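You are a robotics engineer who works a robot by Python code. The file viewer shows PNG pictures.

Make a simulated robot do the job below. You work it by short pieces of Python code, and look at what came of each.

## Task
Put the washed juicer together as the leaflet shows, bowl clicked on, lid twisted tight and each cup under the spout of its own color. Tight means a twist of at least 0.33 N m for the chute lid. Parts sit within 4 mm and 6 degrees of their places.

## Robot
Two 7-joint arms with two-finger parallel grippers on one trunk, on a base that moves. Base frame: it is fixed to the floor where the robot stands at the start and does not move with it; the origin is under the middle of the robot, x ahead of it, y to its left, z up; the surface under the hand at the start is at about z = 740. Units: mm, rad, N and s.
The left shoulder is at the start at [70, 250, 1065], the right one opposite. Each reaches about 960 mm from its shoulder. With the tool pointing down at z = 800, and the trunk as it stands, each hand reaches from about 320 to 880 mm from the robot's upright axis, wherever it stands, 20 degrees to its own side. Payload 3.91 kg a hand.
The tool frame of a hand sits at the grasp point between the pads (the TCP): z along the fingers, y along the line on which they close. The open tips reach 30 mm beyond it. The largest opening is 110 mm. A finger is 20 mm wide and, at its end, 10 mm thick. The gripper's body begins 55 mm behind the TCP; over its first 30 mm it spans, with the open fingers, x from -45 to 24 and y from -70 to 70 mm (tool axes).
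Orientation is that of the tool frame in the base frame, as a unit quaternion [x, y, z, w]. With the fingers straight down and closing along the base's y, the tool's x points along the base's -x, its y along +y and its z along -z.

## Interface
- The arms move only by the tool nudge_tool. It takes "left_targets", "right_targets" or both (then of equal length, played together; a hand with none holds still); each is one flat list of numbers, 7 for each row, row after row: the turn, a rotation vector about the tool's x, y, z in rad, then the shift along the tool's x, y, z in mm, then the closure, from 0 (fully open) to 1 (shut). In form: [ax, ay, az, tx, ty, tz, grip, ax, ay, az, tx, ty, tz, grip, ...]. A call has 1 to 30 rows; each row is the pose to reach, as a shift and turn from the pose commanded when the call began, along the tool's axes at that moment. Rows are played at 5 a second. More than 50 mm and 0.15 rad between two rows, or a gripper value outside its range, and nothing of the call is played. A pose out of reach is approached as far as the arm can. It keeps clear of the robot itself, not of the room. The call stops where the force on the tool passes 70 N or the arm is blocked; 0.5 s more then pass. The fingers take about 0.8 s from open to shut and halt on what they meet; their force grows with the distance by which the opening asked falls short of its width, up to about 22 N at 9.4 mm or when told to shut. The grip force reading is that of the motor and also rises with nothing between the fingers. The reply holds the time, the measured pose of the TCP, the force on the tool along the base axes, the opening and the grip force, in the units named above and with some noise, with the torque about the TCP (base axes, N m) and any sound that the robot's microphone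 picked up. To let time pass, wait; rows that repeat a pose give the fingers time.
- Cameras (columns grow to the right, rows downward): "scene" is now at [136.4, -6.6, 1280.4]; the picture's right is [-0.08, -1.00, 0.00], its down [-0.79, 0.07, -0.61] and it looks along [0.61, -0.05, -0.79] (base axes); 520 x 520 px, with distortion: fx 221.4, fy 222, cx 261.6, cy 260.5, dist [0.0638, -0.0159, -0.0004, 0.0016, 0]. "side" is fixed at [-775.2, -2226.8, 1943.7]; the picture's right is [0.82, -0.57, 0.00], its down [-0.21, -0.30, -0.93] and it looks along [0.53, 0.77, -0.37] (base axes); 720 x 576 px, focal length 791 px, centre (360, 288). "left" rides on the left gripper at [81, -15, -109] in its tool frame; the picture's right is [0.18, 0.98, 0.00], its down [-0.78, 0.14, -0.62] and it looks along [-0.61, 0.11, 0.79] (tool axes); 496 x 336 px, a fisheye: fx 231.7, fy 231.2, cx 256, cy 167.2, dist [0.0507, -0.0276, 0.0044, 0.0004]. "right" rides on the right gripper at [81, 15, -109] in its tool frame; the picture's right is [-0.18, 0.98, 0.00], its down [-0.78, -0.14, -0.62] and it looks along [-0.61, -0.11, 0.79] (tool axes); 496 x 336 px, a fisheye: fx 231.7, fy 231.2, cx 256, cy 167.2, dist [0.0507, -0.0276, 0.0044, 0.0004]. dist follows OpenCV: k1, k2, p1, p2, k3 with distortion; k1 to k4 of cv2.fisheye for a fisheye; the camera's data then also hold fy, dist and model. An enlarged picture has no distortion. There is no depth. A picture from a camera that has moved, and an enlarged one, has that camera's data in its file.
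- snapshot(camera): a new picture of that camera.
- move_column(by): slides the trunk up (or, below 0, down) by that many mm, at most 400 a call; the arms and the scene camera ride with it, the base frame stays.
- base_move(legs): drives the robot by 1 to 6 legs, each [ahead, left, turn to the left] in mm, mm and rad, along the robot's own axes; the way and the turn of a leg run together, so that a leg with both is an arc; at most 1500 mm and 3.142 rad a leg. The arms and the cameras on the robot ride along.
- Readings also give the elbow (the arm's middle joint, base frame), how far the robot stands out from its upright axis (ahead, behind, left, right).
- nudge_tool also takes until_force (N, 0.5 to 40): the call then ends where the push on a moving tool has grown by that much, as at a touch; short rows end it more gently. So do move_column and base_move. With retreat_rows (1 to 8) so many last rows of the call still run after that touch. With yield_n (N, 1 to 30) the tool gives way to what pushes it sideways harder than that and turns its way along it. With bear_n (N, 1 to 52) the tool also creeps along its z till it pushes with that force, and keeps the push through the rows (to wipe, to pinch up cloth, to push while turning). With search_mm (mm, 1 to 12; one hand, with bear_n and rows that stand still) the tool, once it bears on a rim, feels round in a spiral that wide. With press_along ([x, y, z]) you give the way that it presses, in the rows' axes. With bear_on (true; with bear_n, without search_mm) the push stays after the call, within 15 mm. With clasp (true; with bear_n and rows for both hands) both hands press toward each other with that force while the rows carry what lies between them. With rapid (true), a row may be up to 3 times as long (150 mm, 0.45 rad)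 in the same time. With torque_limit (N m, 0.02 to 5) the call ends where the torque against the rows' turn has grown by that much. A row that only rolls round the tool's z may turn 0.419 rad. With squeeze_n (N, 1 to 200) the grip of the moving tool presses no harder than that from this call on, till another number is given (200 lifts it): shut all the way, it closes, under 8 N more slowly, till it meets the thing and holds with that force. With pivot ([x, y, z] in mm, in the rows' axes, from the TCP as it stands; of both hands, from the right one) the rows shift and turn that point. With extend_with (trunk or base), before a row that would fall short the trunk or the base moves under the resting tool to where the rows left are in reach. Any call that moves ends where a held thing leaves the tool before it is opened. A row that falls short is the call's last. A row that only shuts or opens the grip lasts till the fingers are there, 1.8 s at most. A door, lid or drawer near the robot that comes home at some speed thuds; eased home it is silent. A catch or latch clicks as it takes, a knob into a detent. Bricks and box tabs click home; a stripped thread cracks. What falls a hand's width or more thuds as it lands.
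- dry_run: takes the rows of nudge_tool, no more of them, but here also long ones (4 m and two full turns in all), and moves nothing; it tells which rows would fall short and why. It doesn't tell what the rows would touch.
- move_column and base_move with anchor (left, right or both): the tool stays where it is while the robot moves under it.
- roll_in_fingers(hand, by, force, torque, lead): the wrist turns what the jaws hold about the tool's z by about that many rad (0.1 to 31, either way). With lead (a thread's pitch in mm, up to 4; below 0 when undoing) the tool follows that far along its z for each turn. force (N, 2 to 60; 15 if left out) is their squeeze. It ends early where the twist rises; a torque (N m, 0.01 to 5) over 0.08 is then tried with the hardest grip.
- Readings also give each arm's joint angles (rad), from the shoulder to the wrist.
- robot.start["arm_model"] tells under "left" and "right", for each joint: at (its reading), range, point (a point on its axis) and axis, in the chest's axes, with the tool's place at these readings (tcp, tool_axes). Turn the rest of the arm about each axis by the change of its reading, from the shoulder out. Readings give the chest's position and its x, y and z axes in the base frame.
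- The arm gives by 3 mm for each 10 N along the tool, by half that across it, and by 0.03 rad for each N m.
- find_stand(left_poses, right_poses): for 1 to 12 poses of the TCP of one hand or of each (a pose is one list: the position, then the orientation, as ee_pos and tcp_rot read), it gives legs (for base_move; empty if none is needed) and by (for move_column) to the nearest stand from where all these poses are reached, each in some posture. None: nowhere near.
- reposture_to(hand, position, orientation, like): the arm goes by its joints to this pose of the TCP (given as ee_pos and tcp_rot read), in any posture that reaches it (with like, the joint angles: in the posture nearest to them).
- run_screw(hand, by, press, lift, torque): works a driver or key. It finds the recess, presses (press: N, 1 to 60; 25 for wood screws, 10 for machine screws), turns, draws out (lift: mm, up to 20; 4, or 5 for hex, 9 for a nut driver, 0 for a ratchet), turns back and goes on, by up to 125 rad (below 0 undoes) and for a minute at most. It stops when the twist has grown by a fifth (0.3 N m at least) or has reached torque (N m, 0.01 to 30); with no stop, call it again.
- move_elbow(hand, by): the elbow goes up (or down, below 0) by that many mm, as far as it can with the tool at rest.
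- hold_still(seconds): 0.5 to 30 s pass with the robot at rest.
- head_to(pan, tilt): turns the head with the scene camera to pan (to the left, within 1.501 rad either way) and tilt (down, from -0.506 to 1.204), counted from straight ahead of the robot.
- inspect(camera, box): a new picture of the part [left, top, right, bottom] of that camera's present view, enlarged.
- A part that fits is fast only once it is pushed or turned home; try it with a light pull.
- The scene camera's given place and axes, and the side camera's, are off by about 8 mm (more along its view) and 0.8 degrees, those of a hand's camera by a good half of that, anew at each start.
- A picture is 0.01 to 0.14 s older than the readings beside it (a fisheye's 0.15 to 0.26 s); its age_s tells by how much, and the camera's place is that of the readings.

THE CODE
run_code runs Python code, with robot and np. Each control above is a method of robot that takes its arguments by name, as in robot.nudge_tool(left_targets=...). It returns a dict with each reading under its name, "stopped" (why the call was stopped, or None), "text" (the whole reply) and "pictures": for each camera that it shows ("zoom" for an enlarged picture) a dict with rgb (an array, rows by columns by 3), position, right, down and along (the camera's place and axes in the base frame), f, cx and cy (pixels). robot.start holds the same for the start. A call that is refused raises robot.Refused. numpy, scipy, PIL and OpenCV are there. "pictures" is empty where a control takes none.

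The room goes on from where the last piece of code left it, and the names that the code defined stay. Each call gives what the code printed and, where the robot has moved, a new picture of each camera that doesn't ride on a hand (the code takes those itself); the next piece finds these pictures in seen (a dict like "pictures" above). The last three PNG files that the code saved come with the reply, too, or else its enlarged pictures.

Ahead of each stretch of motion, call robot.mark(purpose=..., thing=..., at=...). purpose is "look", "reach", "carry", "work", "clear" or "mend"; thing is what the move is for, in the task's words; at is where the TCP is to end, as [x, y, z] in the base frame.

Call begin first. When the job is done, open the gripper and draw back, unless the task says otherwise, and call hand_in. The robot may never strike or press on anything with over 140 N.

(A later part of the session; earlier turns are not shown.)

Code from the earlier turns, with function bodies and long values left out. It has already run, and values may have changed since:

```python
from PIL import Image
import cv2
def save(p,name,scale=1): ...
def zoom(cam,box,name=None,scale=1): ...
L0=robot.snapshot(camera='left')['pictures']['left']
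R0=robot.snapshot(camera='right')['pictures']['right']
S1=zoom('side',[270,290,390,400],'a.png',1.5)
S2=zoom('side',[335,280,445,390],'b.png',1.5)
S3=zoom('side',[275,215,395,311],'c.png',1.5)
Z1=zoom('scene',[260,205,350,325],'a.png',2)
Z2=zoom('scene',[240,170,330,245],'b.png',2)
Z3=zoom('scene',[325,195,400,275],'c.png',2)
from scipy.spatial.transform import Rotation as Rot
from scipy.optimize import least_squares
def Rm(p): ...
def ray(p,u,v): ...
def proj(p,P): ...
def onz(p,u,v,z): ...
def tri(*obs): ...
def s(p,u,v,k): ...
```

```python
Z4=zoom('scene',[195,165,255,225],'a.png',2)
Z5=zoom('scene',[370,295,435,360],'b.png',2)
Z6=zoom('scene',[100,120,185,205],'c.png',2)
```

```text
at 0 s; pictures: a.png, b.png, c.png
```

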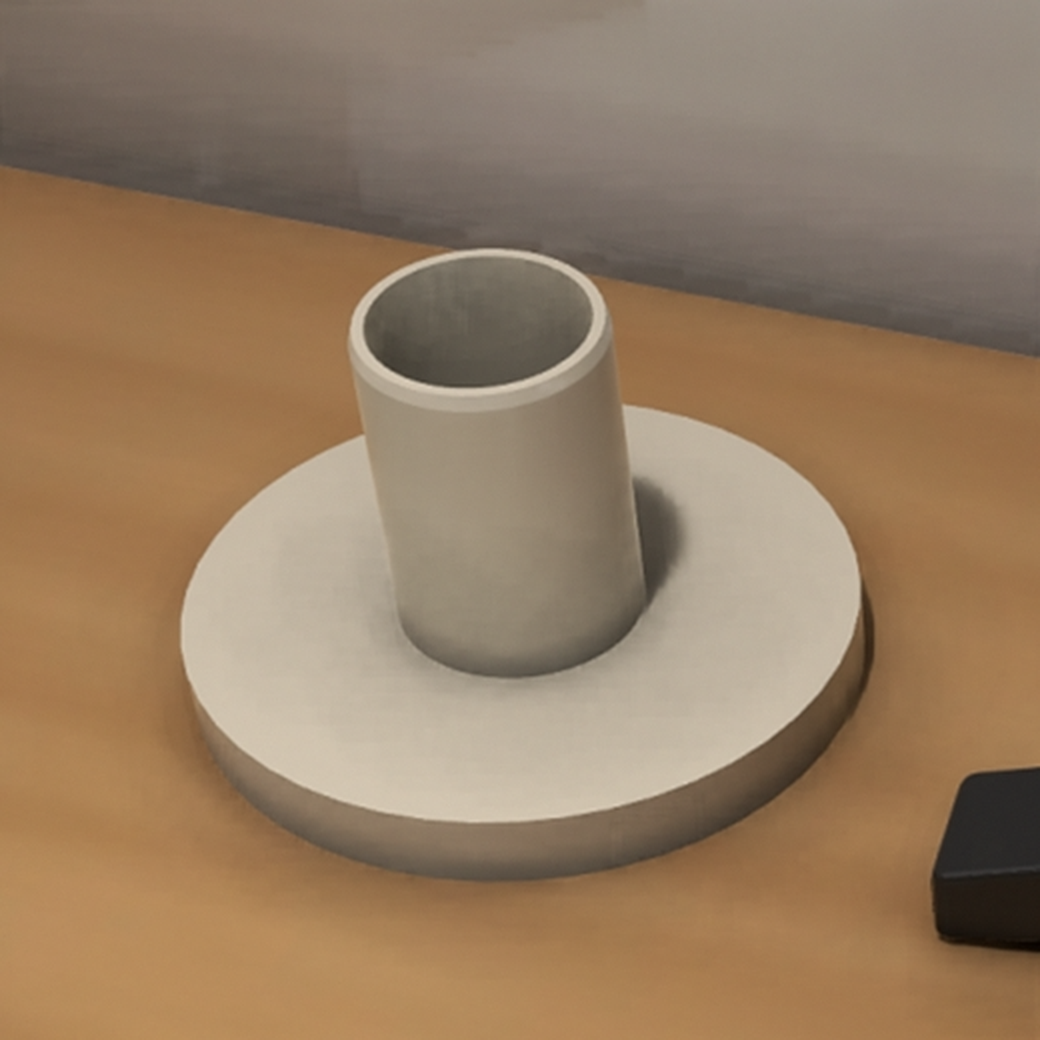

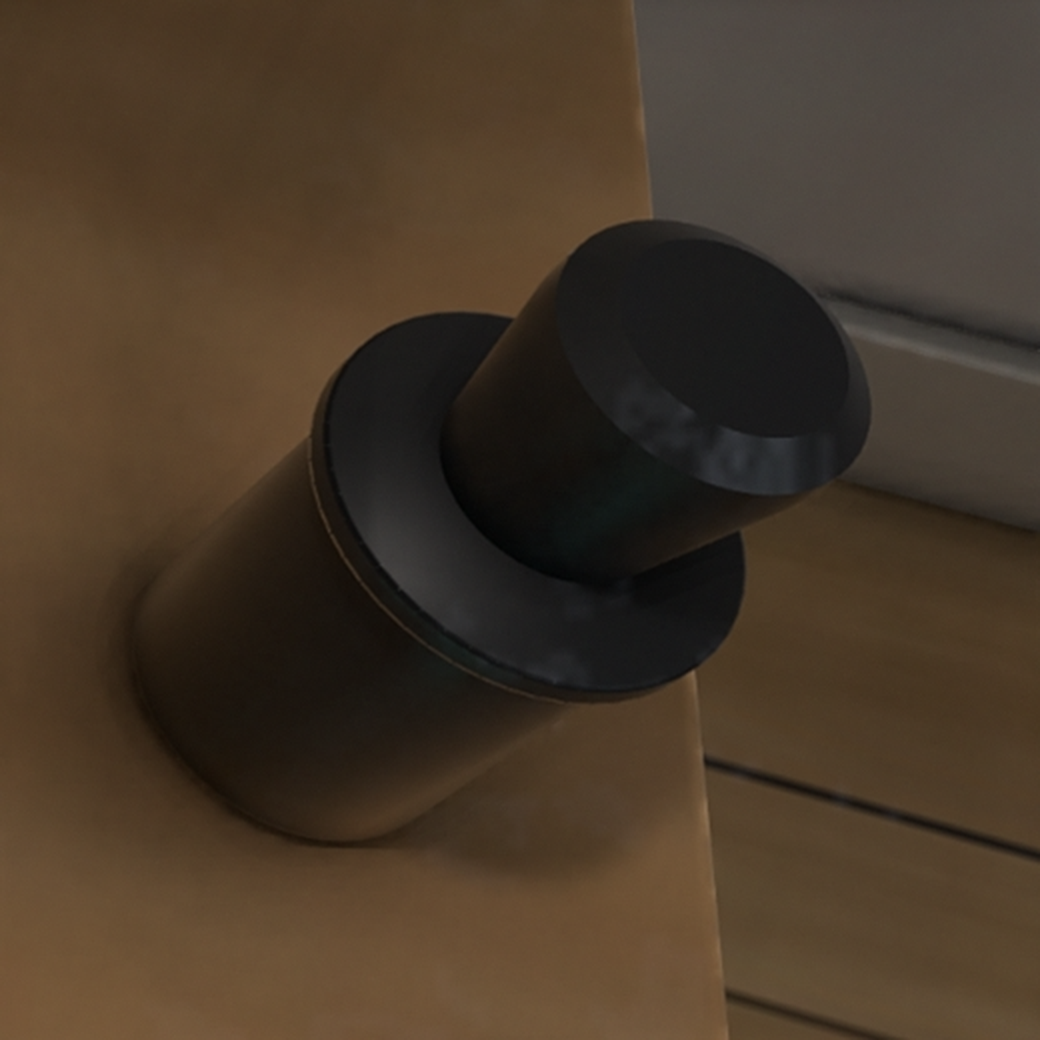

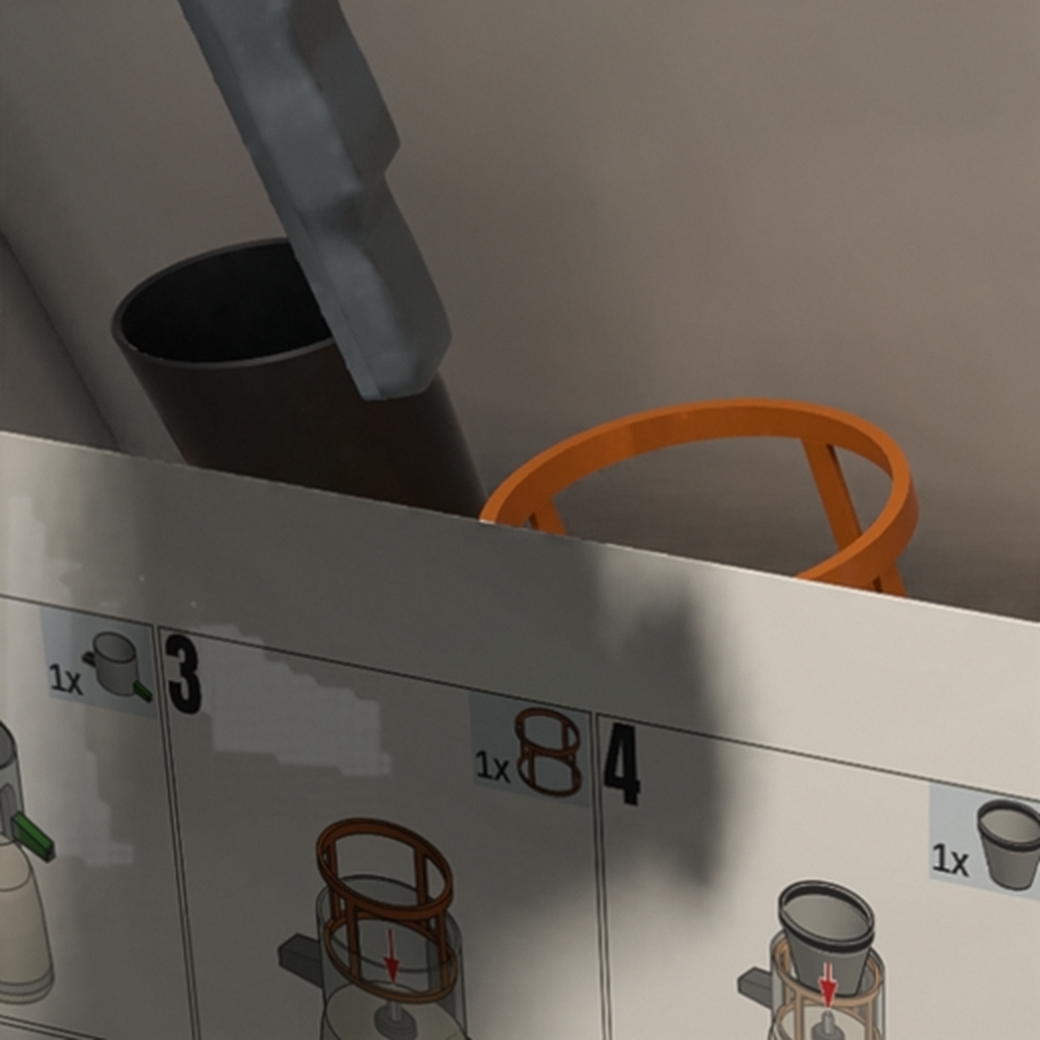

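```python
def circ(c,n=72,a0=0,a1=360):
    t=np.radians(np.linspace(a0,a1,n)); return np.stack([c[0]+c[3]*np.cos(t),c[1]+c[3]*np.sin(t),c[2]+0*t],1)
def pts(p,k,l): return [(p,(u+.5)/k-.5,(v+.5)/k-.5) for u,v in l]
def fitc(obs,c0,fix={}):
    free=[i for i in range(4) if i not in fix]
    def full(x):
        c=np.array(c0,float); c[free]=x
        for i,v in fix.items(): c[i]=v
        return c
    rays=[ray(*o) for o in obs]
    def res(x):
        c=full(x); C=circ(c,1441); out=[]
        for o,d in rays:
            P=o+d*(c[2]-o[2])/d[2]; v=P[:2]-c[:2]; rr=np.linalg.norm(v); n=v/rr
            t=np.array([-n[1],n[0],0]); m=np.cross(t,d); m/=np.linalg.norm(m)
            out.append((rr-c[3])*abs(m[0]*n[0]+m[1]*n[1]))
        return out
    r=least_squares(res,np.array(c0,float)[free]); return full(r.x), round(float(np.sqrt(np.mean(r.fun**2))),2)
def overlay(p,curves,name,k=2,dots=[]):
    im=cv2.resize(np.asarray(p['rgb']).astype(np.uint8),None,fx=k,fy=k,interpolation=cv2.INTER_CUBIC)
    cols=[(255,0,0),(0,255,255),(255,255,0),(255,0,255),(0,255,0),(0,128,255)]
    for i,C in enumerate(curves):
        q=(proj(p,C)+.5)*k-.5
        for a in q:
            if abs(a).max()<1e4: cv2.circle(im,(int(round(a[0])),int(round(a[1]))),1,cols[i%6],-1)
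    for D in dots:
        a=((proj(p,D)+.5)*k-.5)[0]; cv2.drawMarker(im,(int(a[0]),int(a[1])),(255,0,0),cv2.MARKER_CROSS,10,1)
    Image.fromarray(im).save(name)
print('base top',fitc(pts(Z1,2,[(269,430),(500,263),(811,510),(580,686),(350,597),(700,651),(330,318),(700,329)])+pts(S1,1.5,[(167,210),(497,192),(330,265),(220,250),(450,238),(420,141)]),[438,-135,886,72]))
print('bowl top',fitc(pts(Z2,2,[(288,400),(520,255),(560,562),(400,525),(350,305),(650,277),(680,540)])+pts(S2,1.5,[(275,240),(583,238),(430,298),(430,180),(330,285),(530,284)]),[732,-138,835,68]))
print('bowl bot',fitc(pts(Z2,2,[(520,830),(400,806),(640,802),(300,730),(715,738)])+pts(S2,1.5,[(430,506),(330,490),(565,474),(290,470)]),[732,-138,738,68]))
print('lid disc',fitc(pts(Z4,2,[(181,630),(862,595),(480,822),(300,790),(700,777),(750,442),(260,497)])+pts(S1,1.5,[(695,130),(997,125),(850,188),(940,81)]),[800,50,755,72]))
print('lid tube',fitc(pts(Z4,2,[(353,328),(608,315),(490,249),(470,396),(390,375),(570,368)])+pts(S2,1.5,[(428,72),(390,98),(395,57),(415,90)]),[800,50,825,25]))
print('hopper top',fitc(pts(Z3,2,[(348,268),(826,350),(520,155),(660,466),(450,405),(750,228)])+pts(S2,1.5,[(535,595),(813,597),(674,534),(674,658)]),[669,-400,782,58]))
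print('hopper bot',fitc(pts(Z3,2,[(403,430),(550,519),(450,490),(620,496)])+pts(S2,1.5,[(674,727),(615,716),(735,715)]),[669,-400,738,30]))
print('auger top',fitc(pts(Z3,2,[(430,595),(553,607),(485,561),(500,643)])+pts(S2,1.5,[(273,522),(333,521),(303,510),(303,534)]),[540,-316,818,12]))
print('pusher knob',fitc(pts(Z5,2,[(555,300),(871,410),(650,219),(770,494),(640,440),(800,280)])+pts(S1,1.5,[(230,520),(323,518),(277,540)]),[330,-400,850,17]))
print('pusher top',tri(s(Z5,736,338,2),s(S1,277,502,1.5)))
print('pusher collar',fitc(pts(Z5,2,[(325,440),(745,570),(450,311),(600,692),(400,595)])+pts(S1,1.5,[(215,622),(347,620),(280,648)]),[330,-400,810,25]))
print('pusher bot',fitc(pts(Z5,2,[(135,660),(340,843),(200,770)])+pts(S1,1.5,[(290,817),(240,803),(338,800)]),[330,-400,738,22]))
print('black cup top',fitc(pts(Z6,2,[(112,328),(220,368),(280,239),(330,345),(160,275)])+pts(S3,1.5,[(670,255),(847,250),(760,225),(760,281)]),[900,500,880,42]))
print('cage top',fitc(pts(Z6,2,[(481,520),(750,399),(600,425),(910,475),(880,548)])+pts(S3,1.5,[(943,427),(830,381),(740,390),(860,472)]),[900,320,830,60]))
print('cage bot',fitc(pts(S3,1.5,[(946,603),(900,641),(865,650),(935,622)]),[900,320,738,60],{2:738,3:60}))
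print('leaflet', [onz(robot.start['pictures']['scene'],u,v,738) for u,v in [(64,253),(189,288),(219,239),(0,249),(417,377),(402,211)]])
```

```text
base top (array([ 438.81, -133.74,  889.57,   69.09]), 0.81)
bowl top (array([ 731.41, -137.92,  836.45,   69.05]), 0.86)
bowl bot (array([ 733.62, -136.62,  735.85,   70.94]), 0.47)
lid disc (array([850.72,  72.27, 749.54,  74.7 ]), 0.9)
lid tube (array([850.83,  71.91, 819.04,  26.35]), 0.46)
hopper top (array([ 669.66, -399.97,  781.87,   58.12]), 0.9)
hopper bot (array([ 669.11, -399.47,  737.14,   32.19]), 0.83)
auger top (array([ 539.9 , -316.12,  818.08,   12.52]), 0.83)
pusher knob (array([  -921.57, -83638.57,    853.61,  83322.37]), 8.94)
pusher top (array([ 298.95, -323.64,  862.09]), [1.3, 1.3])
pusher collar (array([ 300.75, -331.57,  797.76,   27.77]), 5.2)
pusher bot (array([ 300.06, -331.32,  721.86,   22.46]), 3.76)
black cup top (array([-1158756.75,  -439006.47,     1339.91,  1239108.89]), 4.59)
cage top (array([1002.04,  322.32,  823.99,   65.51]), 0.95)
cage bot (array([1033.98,  209.81,  738.  ,   60.  ]), 4.45)
leaflet [array([635.66, 559.85, 738.  ]), array([475.7 , 169.19, 738.  ]), array([658.21,  91.67, 738.  ]), array([667.28, 753.04, 738.  ]), array([ 213.29, -347.42,  738.  ]), array([ 738.94, -569.85,  738.  ])]
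at 0 s; pictures: none, as the robot has not moved
```

```python
print('pusher knob',fitc(pts(Z5,2,[(555,300),(871,410),(650,219),(770,494),(640,440),(800,280)])+pts(S1,1.5,[(230,520),(323,518),(277,540)]),[299,-324,855,17]))
print('pusher collar',fitc(pts(Z5,2,[(325,440),(745,570),(450,311),(600,692),(400,595)])+pts(S1,1.5,[(215,622),(347,620),(280,648)]),[299,-324,812,25]))
print('pusher bot',fitc(pts(Z5,2,[(135,660),(340,843),(200,770)])+pts(S1,1.5,[(290,817),(240,803),(338,800)]),[299,-324,738,22]))
X,_=tri(s(Z6,250,303,2),s(S3,758,253,1.5)); print(X,_)
print('black cup top',fitc(pts(Z6,2,[(112,328),(220,368),(280,239),(330,345),(160,275)])+pts(S3,1.5,[(670,255),(847,250),(760,225),(760,281)]),list(X)+[42]))
print('cage bot',fitc(pts(S3,1.5,[(946,603),(900,641),(865,650),(935,622)]),[1002,322,738,65],{2:738,3:65.5}))
print('green cup', tri(s(L0,522,371,2),s(S3,490,430,1.5)), tri(s(L0,522,371,2),s(R0,872,430,2)))
print('strainer', [onz(S3,*s(S3,310,340,1.5)[1:],z) for z in (820,830,840)])
sc=robot.start['pictures']['scene']; sd=robot.start['pictures']['side']
print('leaflet top R', tri((sc,191.5,173),s(L0,201,181,2),s(R0,862,417,2)))
print('leaflet top L', [onz(sc,39,143,z) for z in (980,1000,1020)])
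print('post top',tri(s(Z1,640,65,2),s(R0,514,335,2)))
a=zoom('left',[150,100,350,230],'a.png',2); b=zoom('right',[380,150,496,260],'b.png',2); R1=zoom('right',[190,20,350,190],'c.png',2)
```

```text
pusher knob (array([ 298.94, -324.25,  855.18,   18.1 ]), 0.32)
pusher collar (array([ 299.05, -323.51,  810.9 ,   26.24]), 1.01)
pusher bot (array([ 299.74, -325.24,  739.48,   25.73]), 0.68)
[1074.56  463.47  857.55] [0.3, 0.3]
black cup top (array([1071.91,  458.95,  859.17,   42.89]), 0.34)
cage bot (array([1003.79,  321.23,  738.  ,   65.5 ]), 0.24)
green cup (array([825.86, 315.16, 861.07]), [1.2, 1.2]) (array([837.94, 310.1 , 864.56]), [13.9, 13.9])
strainer [array([886.11, 570.34, 820.  ]), array([871.33, 545.44, 830.  ]), array([856.54, 520.55, 840.  ])]
leaflet top R (array([ 607.46,  109.02, 1006.43]), [1.6, 4.0, 5.5])
leaflet top L [array([814.89, 535.42, 980.  ]), array([ 769.71,  499.34, 1000.  ]), array([ 724.54,  463.25, 1020.  ])]
post top (array([ 526.1 , -171.73,  942.72]), [0.0, 0.0])
at 0 s; pictures: a.png, b.png, c.png
```

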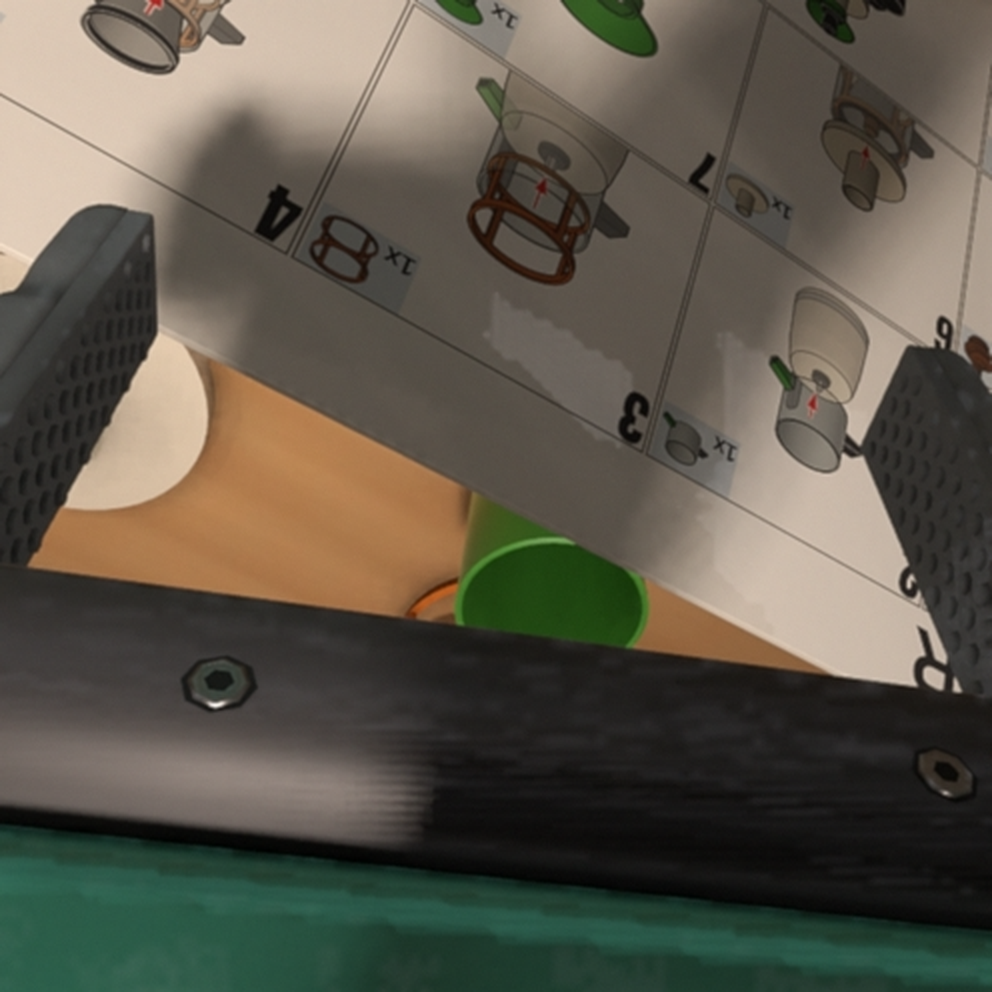

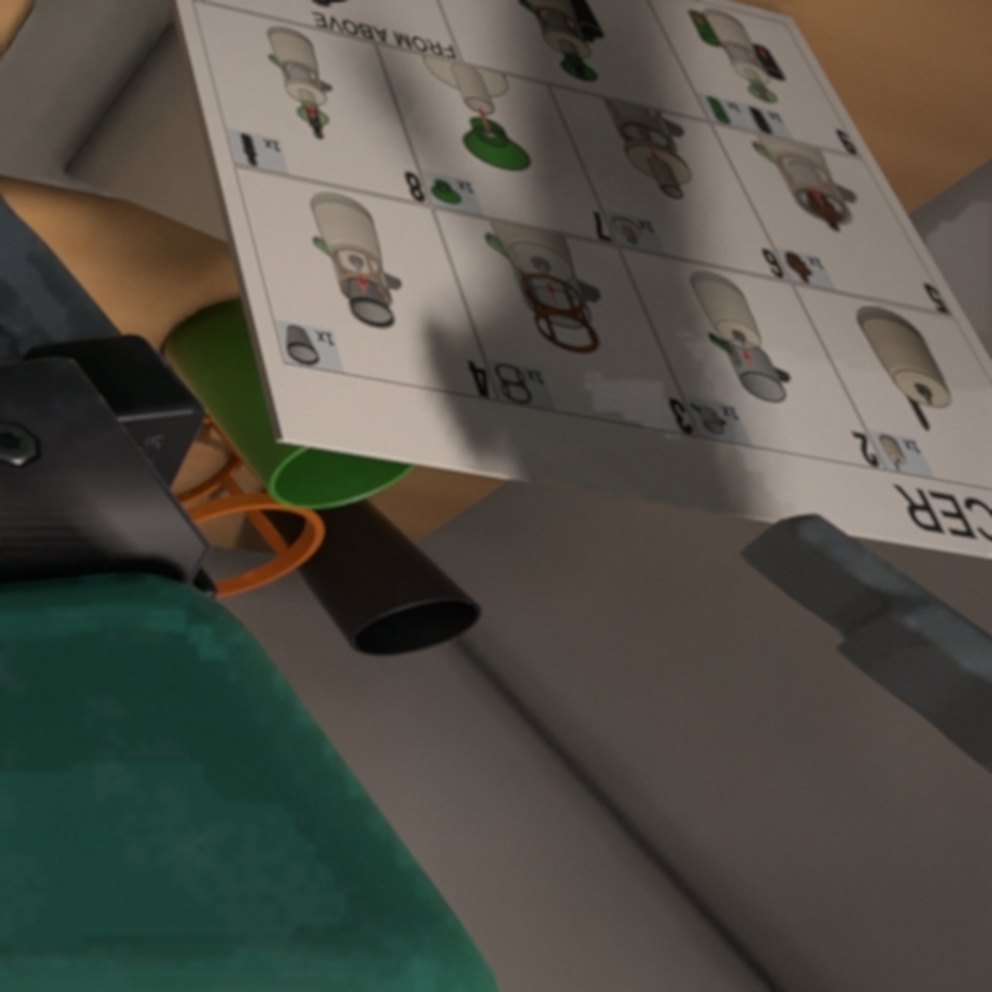

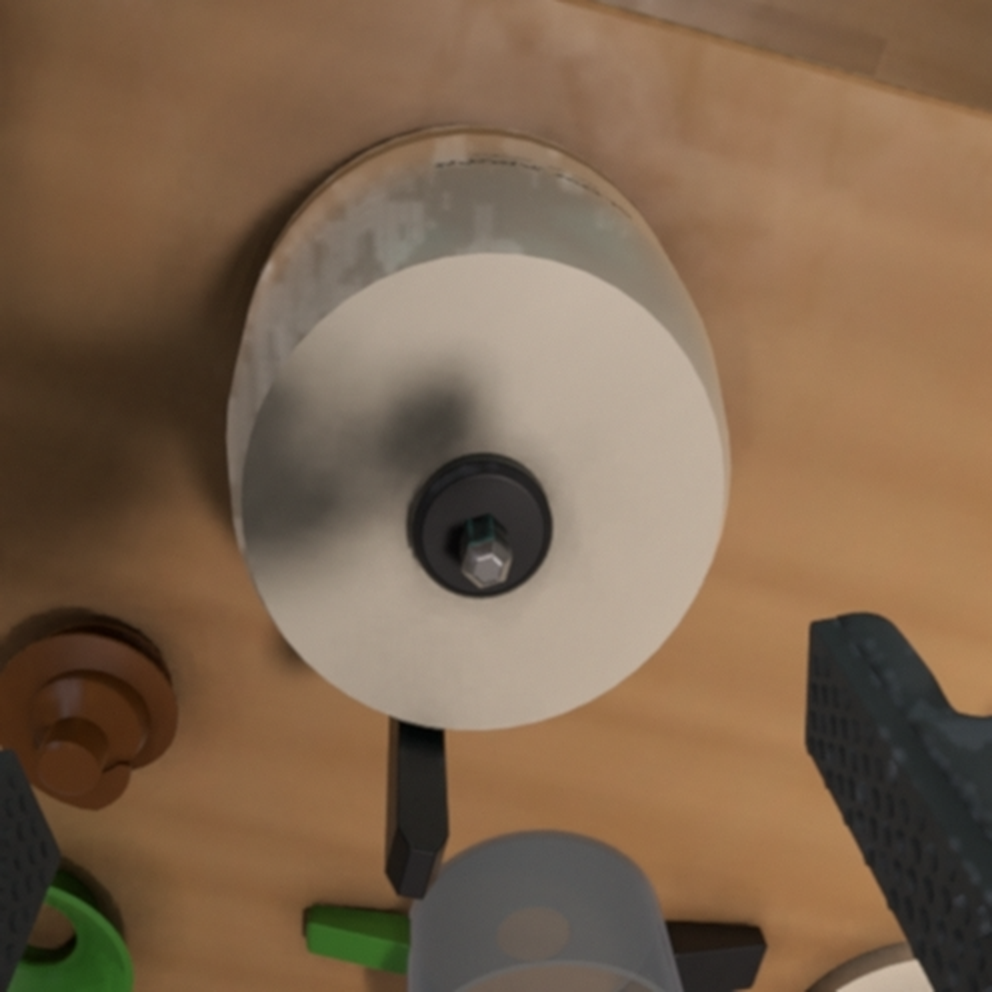

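```python
for i in range(4):
    r=robot.snapshot(camera='right'); p=r['pictures']['right']; print(p['position'],p['along'],p['right'],r.keys() if i==0 else '')
print(r['text'])
print(robot.start['text'])
def down(yaw,tilt=0,tdir=None):
    # yaw 0: closing along base y, camera toward the robot. 
    R=Rot.from_euler('z',yaw,degrees=True)*Rot.from_quat([0,1,0,0])
    if tilt:
        a=np.radians(yaw if tdir is None else tdir)
        R=Rot.from_rotvec(np.radians(tilt)*np.array([np.sin(a),-np.cos(a),0]))*R  # fingers lean toward heading tdir
    return R
print(down(0,20).apply([0,0,1]))
def P7(p,R): return [float(v) for v in p]+[float(v) for v in R.as_quat()]
Lp=[P7([1002,322,830],down(0)),P7([871,545,830],down(0)),P7([1072,459,850],down(0,25)),P7([826,315,850],down(0)),P7([439,-134,990],down(-60)),P7([439,-134,1120],down(-60))]
Rp=[P7([732,-138,830],down(0)),P7([851,72,810],down(0)),P7([540,-316,830],down(0)),P7([299,-324,860],down(0)),P7([439,-134,1000],down(0)),P7([439,-134,1200],down(0))]
r=robot.find_stand(left_poses=Lp,right_poses=Rp); print(r)
r=robot.find_stand(left_poses=Lp); print(r)
r=robot.dry_run(right_targets=[0,0,0,-300,0,200,0]); print(r)
```

```text
[ 315.9 -134.7 1216.1] [ 0.61 -0.11 -0.79] [ 0.18  0.98 -0.  ] dict_keys(['stopped', 'text', 'taken', 'pictures'])
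[ 315.9 -134.7 1216.1] [ 0.61 -0.11 -0.79] [ 0.18  0.98 -0.  ] 
[ 315.9 -134.7 1216.1] [ 0.61 -0.11 -0.79] [ 0.18  0.98 -0.  ] 
[ 315.9 -134.7 1216.1] [ 0.61 -0.11 -0.79] [ 0.18  0.98 -0.  ] 
taken
clock: 0.0
left_ee_pos: [602.1, 266.1, 1090.8]
left_tcp_rot: [0.0, 1.0, -0.001, -0.001]
left_wrist_force: [0.3, 0.2, 0.5]
left_ft_torque: [0.02, 0.0, 0.0]
left_finger_gap: 110.1
left_finger_force: 0.0
left_joint angles: [1.742, 0.75, -1.241, 1.578, 1.709, -2.012, 0.878]
left_elbow: [371.0, 509.0, 1123.0]
right_ee_pos: [396.3, -148.9, 1105.2]
right_tcp_rot: [-0.001, 1.0, 0.0, -0.001]
right_wrist_force: [0.3, 0.3, 0.5]
right_ft_torque: [-0.03, -0.02, 0.0]
right_finger_gap: 109.9
right_finger_force: 0.0
right_joint angles: [1.745, 0.656, -1.047, 2.126, -1.084, 2.009, -1.524]
right_elbow: [390.7, -479.1, 1130.2]
trunk travel left (down, up): [-500.0, 440.0]
robot x, y, heading: [-3.0, 1.5, -0.001]
stands out: [660.0, 290.0, 592.0, 562.0]
chest position: [3.8, 0.1, 1065.6]
chest axes: [[1.0, 0.0, -0.0039], [0.0, 1.0, -0.0003], [0.0039, 0.0003, 1.0]]
head pan, tilt: [-0.086, 0.908]
[ 0.34  0.   -0.94]
{'stopped': None, 'text': 'legs: [[450.0, 300.0, 0.0], [0.0, 0.0, -1.047]]\nby: 300.0', 'legs': [[450.0, 300.0, 0.0], [0.0, 0.0, -1.047]], 'by': 300.0, 'pictures': {}}
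{'stopped': None, 'text': 'legs: [[225.0, 75.0, 0.0], [0.0, 0.0, -0.524]]\nby: 0.0', 'legs': [[225.0, 75.0, 0.0], [0.0, 0.0, -0.524]], 'by': 0.0, 'pictures': {}}
{'stopped': None, 'text': 'every row is in reach', 'every row is in reach': '', 'pictures': {}}
at 0 s; pictures: scene, side
```

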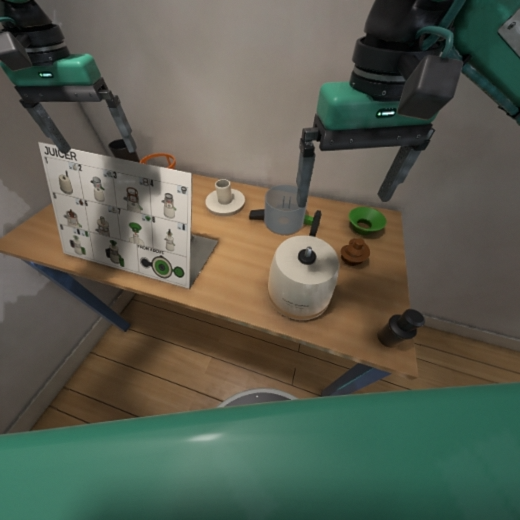

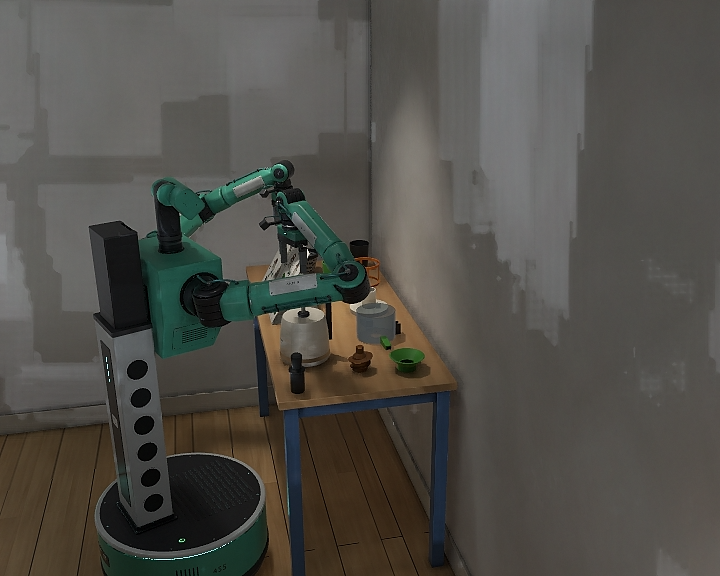

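```python
AM=robot.start['arm_model']
def fk(hand,q):
    m=AM[hand]; R=np.eye(3); t=np.zeros(3); P=[]; A=[]
    for i in range(7):
        p=np.array(m['point'][i]); a=np.array(m['axis'][i]); a=a/np.linalg.norm(a)
        P.append(R@p+t); A.append(R@a)
        Ri=Rot.from_rotvec(a*(q[i]-m['at'][i])).as_matrix()
        t=R@(p-Ri@p)+t; R=R@Ri
    return R@np.array(m['tcp'])+t, R@np.array(m['tool_axes']).T, np.array(P), np.array(A)
for h in('left','right'):
    p,R,P,A=fk(h,robot.start[h+'_joint angles']); print(p,P, np.linalg.norm(P[3]-P[1]),np.linalg.norm(P[5]-P[3]))
a=zoom('side',[60,170,300,400],'a.png',1.5); SA=a
b=zoom('side',[80,380,470,576],'b.png',1.5); SB=b
c=zoom('scene',[0,230,420,440],'c.png',2); SC=c
```

```text
[593.64 264.28  32.17] [[ 65.8  174.1    0.6 ]
 [ 65.8  249.7    0.7 ]
 [152.25 331.43  15.99]
 [365.57 508.44  60.39]
 [448.01 439.47 113.9 ]
 [592.25 264.05 222.17]
 [592.68 264.12 167.17]] 400.46163458914015 370.5216456688767
[ 388.63 -149.04   43.76] [[  65.8  -174.7     0.5 ]
 [  65.8  -250.3     0.5 ]
 [ 159.37 -323.56   17.4 ]
 [ 386.43 -480.61   68.34]
 [ 398.88 -376.62  127.13]
 [ 387.68 -149.02  233.76]
 [ 387.98 -149.02  178.76]] 400.556786858484 370.56221901364756
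at 0 s; pictures: a.png, b.png, c.png
```

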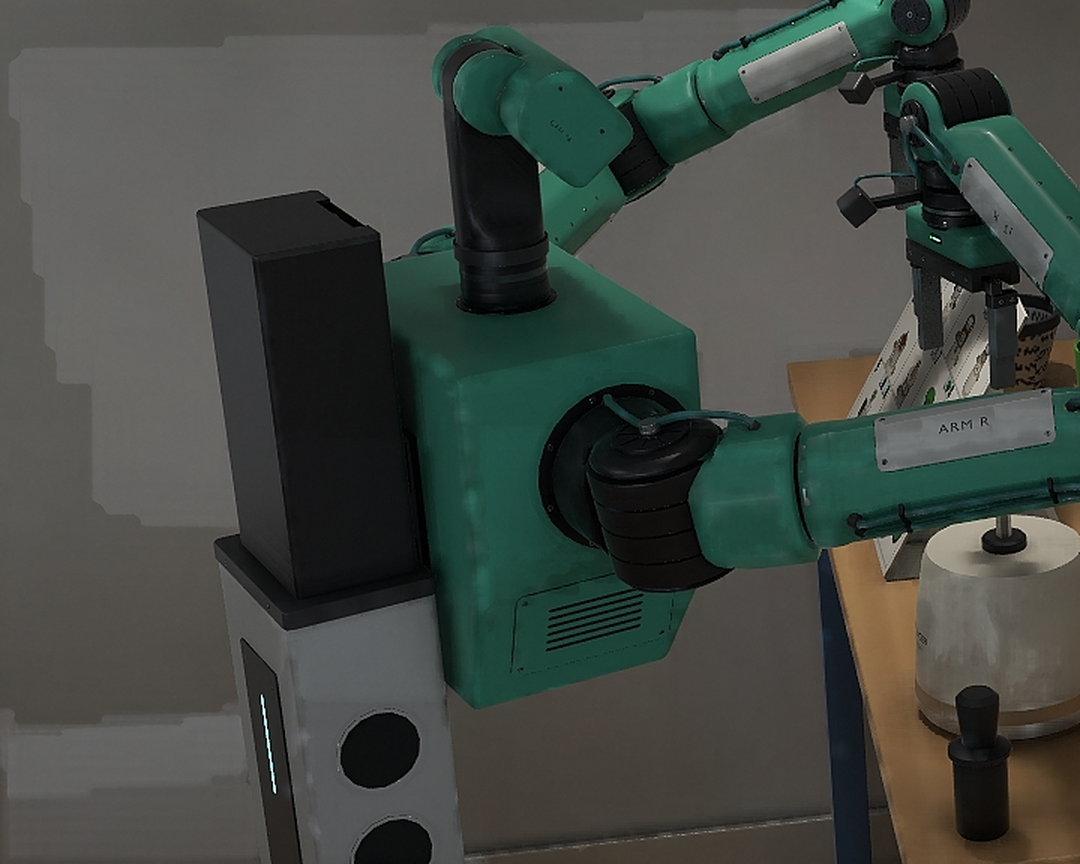

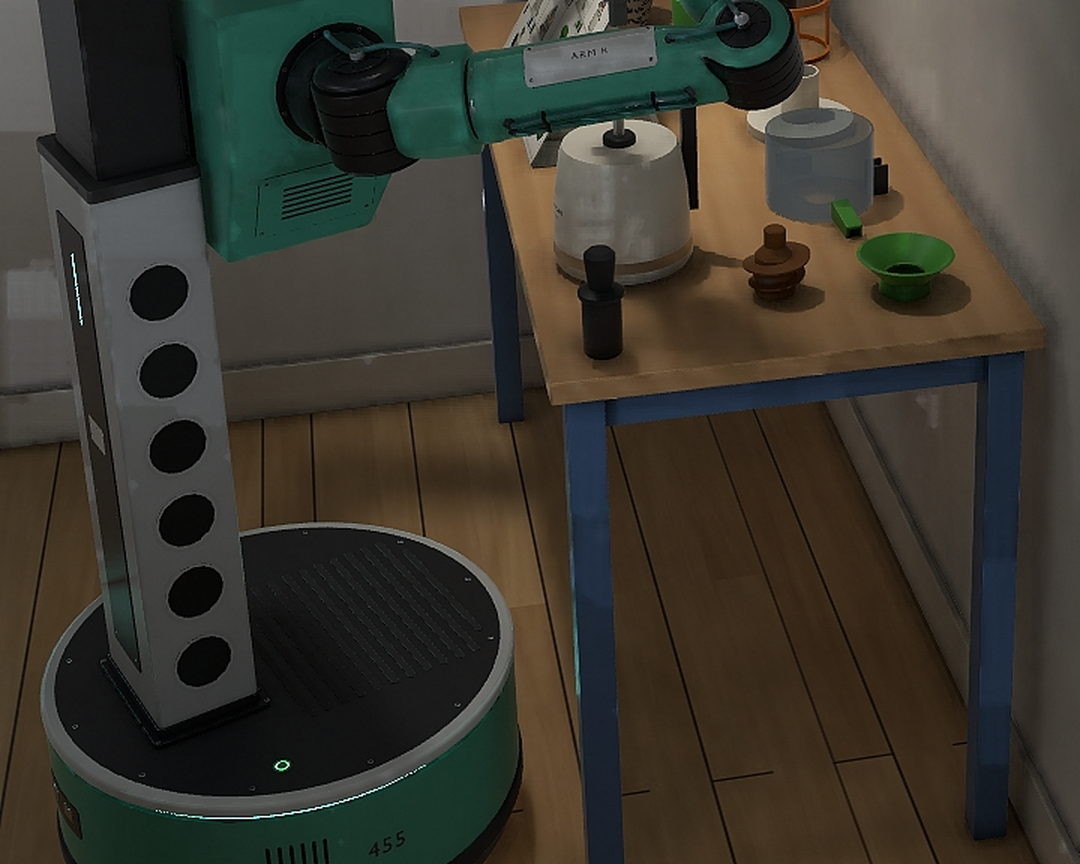

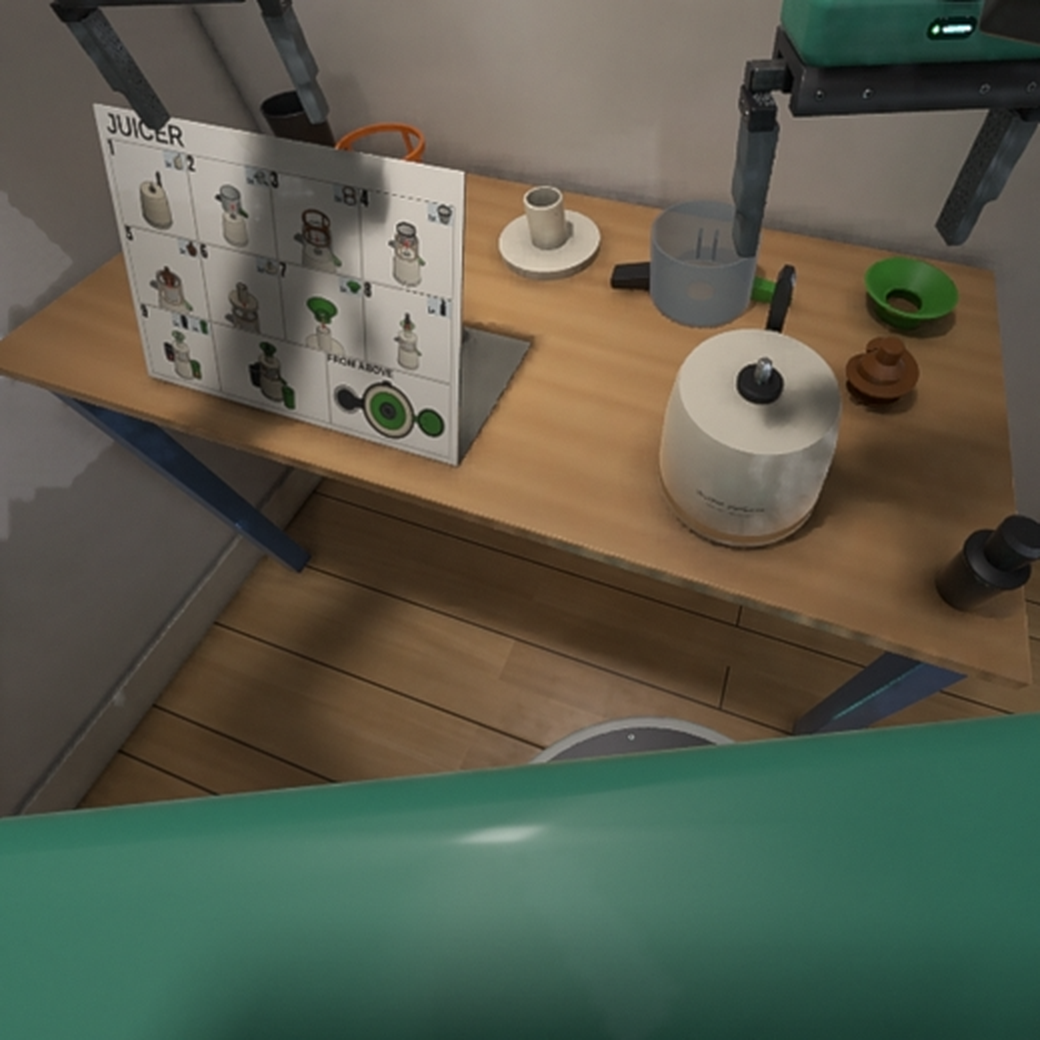

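```python
J=np.array([439.,-134.]); ang=np.radians(-22.6); U=np.array([np.cos(ang),np.sin(ang)]); V=np.array([-np.sin(ang),np.cos(ang)])
def uv(P): d=np.array(P[:2])-J; return np.array([d@U,d@V])
def xy(u,v): return J+u*U+v*V
def oz(p,u,v,k,z): return onz(p,(u+.5)/k-.5,(v+.5)/k-.5,z)
print('wall',[uv(oz(SC,u,v,2,0)) for u,v in [(320,482),(215,620),(80,805)]],[uv(oz(SB,u,v,1.5,0)) for u,v in [(10,448),(440,398)]])
print('back wall',[uv(oz(SB,u,v,1.5,0)) for u,v in [(830,410),(1040,850)]])
print('legs',uv(oz(SC,303,570,2,0)),uv(oz(SB,510,420,1.5,0)),uv(oz(SB,985,838,1.5,0)))
print('table', [uv(oz(SC,u,v,2,738)) for u,v in [(0,370),(1028,682),(993,267),(300,447)]], [uv(oz(SB,u,v,1.5,738)) for u,v in [(552,384),(1043,327),(460,7)]])
def ony(p,u,v,k,y):
    o,d=ray(p,(u+.5)/k-.5,(v+.5)/k-.5); return o+d*(y-o[1])/d[1]
print('chest',[ony(SA,u,v,1.5,-170) for u,v in [(695,335),(465,378),(480,708),(665,660),(697,560)]])
print('base top',ony(SB,45,690,1.5,160),ony(SB,513,650,1.5,-160))
```

```text
wall [array([ 99.77, 996.94]), array([-256.02,  998.91]), array([-595.56,  990.84])] [array([-911.16,  967.51]), array([-196.76,  983.73])]
back wall [array([458.24, 803.3 ]), array([ 469.25, -305.06])]
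legs [-104.73  889.51] [-84.7  884.47] [ 407.6  -269.69]
table [array([-134.98,  900.45]), array([-125.95, -282.9 ]), array([ 449.51, -282.83]), array([-116.29,  472.52])] [array([-120.51, -295.67]), array([ 445.82, -282.91]), array([-127.12,  931.73])]
chest [array([ 142.04, -170.  , 1157.24]), array([ -47.5 , -170.  , 1160.98]), array([ -61.87, -170.  ,  886.9 ]), array([  96.12, -170.  ,  885.41]), array([ 130.29, -170.  ,  965.95])]
base top [-243.58  160.    202.64] [ 249.43 -160.    250.94]
at 0 s; pictures: none, as the robot has not moved
```

```python
TA=-22.6
def TP(u,v,z,yaw=0,tilt=0,tdir=None):
    p=xy(u,v); return np.array([p[0],p[1],z]), down(yaw+TA,tilt,None if tdir is None else tdir+TA)
def to_cur(pose,stand):
    su,sv,sh,by=stand; S=xy(su,sv); Rz=Rot.from_euler('z',-(sh+TA),degrees=True)
    return Rz.apply(pose[0]-np.array([S[0],S[1],by])), Rz*pose[1]
def rel(p0,R0,p,R,g): return [float(v) for v in (R0.inv()*R).as_rotvec()]+[float(v) for v in R0.inv().apply(np.array(p)-p0)]+[float(g)]
st=robot.start
RP=dict(bowl=[TP(282,41,950,8),TP(282,41,821,8),TP(282,41,1050,8),TP(0,-67,1050,0),TP(0,-67,972,0),TP(0,-67,1080,0)],
 auger=[TP(163,-130,1000),TP(163,-130,826),TP(163,-130,1100),TP(0,0,1100),TP(0,0,985),TP(0,0,1100)],
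 hopper=[TP(200,-158,900,0,50,0),TP(250,-158,790,0,50,0)],
 hopper2=[TP(314,-250,900,90,50,90),TP(314,-222,790,90,50,90),TP(314,-222,1150,90,50,90),TP(0,-64,1150,90,50,90),TP(0,-64,1100,90,50,90)],
 pusher=[TP(-57,-229,1000),TP(-57,-229,865),TP(-57,-229,1240),TP(0,0,1240),TP(0,0,1130)],
 green=[TP(187,300,1150,90,20),TP(187,562,1100,90,20),TP(187,562,860,90,20),TP(187,562,1100,90,20),TP(200,200,1100,90,20),TP(200,-200,1000,90,20),TP(0,-200,870,90,20),TP(0,-135,860,90,20)])
LP=dict(cage=[TP(346,636,1100),TP(346,636,830),TP(346,636,1100),TP(200,200,1100,-40),TP(0,0,1100,-60),TP(0,0,985,-60)],
 strainer=[TP(140,792,1100,-60),TP(140,792,830,-60),TP(200,792,1150,-60),TP(0,0,1150,-60)],
 lid=[TP(302,347,1100),TP(302,347,800),TP(302,347,1100),TP(0,0,1100,-30),TP(0,0,1040,-30)],
 black=[TP(359,789,1100,-60,10),TP(359,789,860,-60,10),TP(359,789,1100,-60,10),TP(200,200,1100,-90,10),TP(0,190,880,-90,10),TP(0,135,860,-90,10)])
def test(stand):
    for h,D in(('right',RP),('left',LP)):
        p0=np.array(st[h+'_ee_pos']); R0=Rot.from_quat(st[h+'_tcp_rot'])
        for k,L in D.items():
            rows=sum([rel(p0,R0,*to_cur(x,stand),0) for x in L],[])
            try: t=robot.dry_run(**{h+'_targets':rows})['text']
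            except Exception as e: t='ERR '+str(e)
            print(h,k,t[:400].replace('\n',' | '))
for stand in [(-330,300,-20,280),(-300,320,-20,280)]:
    print(stand); test(stand)
```

```text
(-330, 300, -20, 280)
right bowl every row is in reach
right auger every row is in reach
right hopper every row is in reach
right hopper2 right hand would fall short: row 1, 2, 3, 4, 5 (row 1: joint 7 at its end (1 is at the shoulder); short by 366.0 mm and 1.169 rad; another posture of the arm reaches the last pose; with extend_with the robot looks for a place from which the rows are in reach)
right pusher every row is in reach
right green right hand would fall short: row 1, 2, 3, 4, 5, 6, 7, 8 (row 1: joint 7 at its end (1 is at the shoulder); short by 94.0 mm and 0.436 rad; another posture of the arm reaches the last pose; with extend_with the robot looks for a place from which the rows are in reach)
left cage every row is in reach
left strainer left hand would fall short: row 4 (row 4: the arm would meet the other arm; short by 128.0 mm and 0.0 rad; the last pose is in reach with the trunk moved by 50.0 mm; with extend_with the robot looks for a place from which the rows are in reach)
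left lid every row is in reach
left black every row is in reach
(-300, 320, -20, 280)
right bowl every row is in reach
right auger every row is in reach
right hopper every row is in reach
right hopper2 right hand would fall short: row 1, 2, 3, 4, 5 (row 1: joint 7 at its end (1 is at the shoulder); short by 364.0 mm and 1.187 rad; another posture of the arm reaches the last pose; with extend_with the robot looks for a place from which the rows are in reach)
right pusher every row is in reach
right green right hand would fall short: row 1, 2, 3, 4, 5, 6, 7, 8 (row 1: joint 7 at its end (1 is at the shoulder); short by 79.0 mm and 0.401 rad; another posture of the arm reaches the last pose; with extend_with the robot looks for a place from which the rows are in reach)
left cage every row is in reach
left strainer left hand would fall short: row 4 (row 4: joint 4 at its end (1 is at the shoulder); short by 529.0 mm and 0.0 rad; the last pose is in reach with the trunk moved by 50.0 mm; with extend_with the robot looks for a place from which the rows are in reach)
left lid every row is in reach
left black every row is in reach
at 0 s; pictures: scene, side
```

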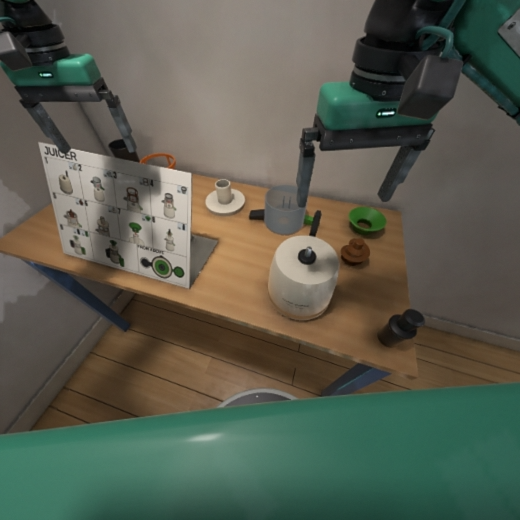

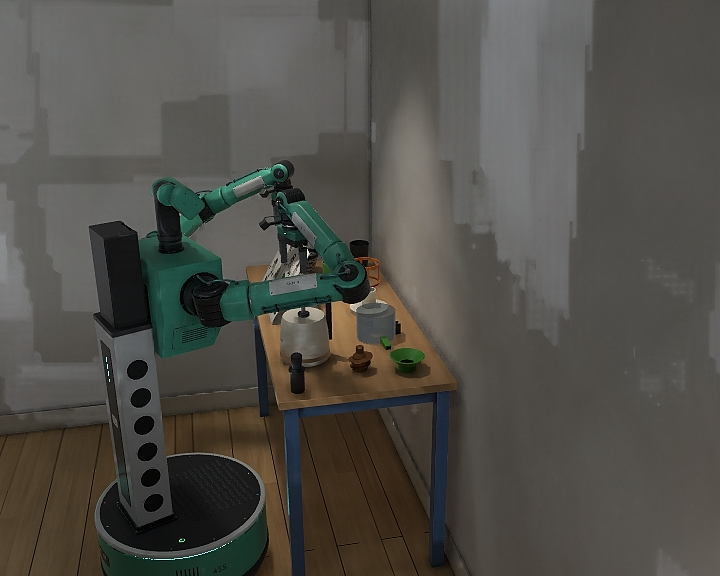

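```python
C0={}
C0['sc_rf']=zoom('scene',[285,110,440,215],'a.png',2)
C0['sc_lf']=zoom('scene',[10,70,145,165],'b.png',2)
C0['above']=zoom('scene',[132,238,196,292],'c.png',2)
C0['leaf']=zoom('scene',[30,135,200,295])
C0['l_tips']=zoom('left',[130,80,400,220]); C0['r_tips']=zoom('right',[130,90,400,220])
C0['l_bowl']=zoom('left',[20,40,140,150]); C0['r_bowl']=zoom('right',[220,130,340,220]); C0['r_push']=zoom('right',[110,0,190,70]); C0['r_aug']=zoom('right',[160,100,230,205])
C0['sd_f']=zoom('side',[250,180,340,280])
```

```text
at 0 s; pictures: a.png, b.png, c.png
```

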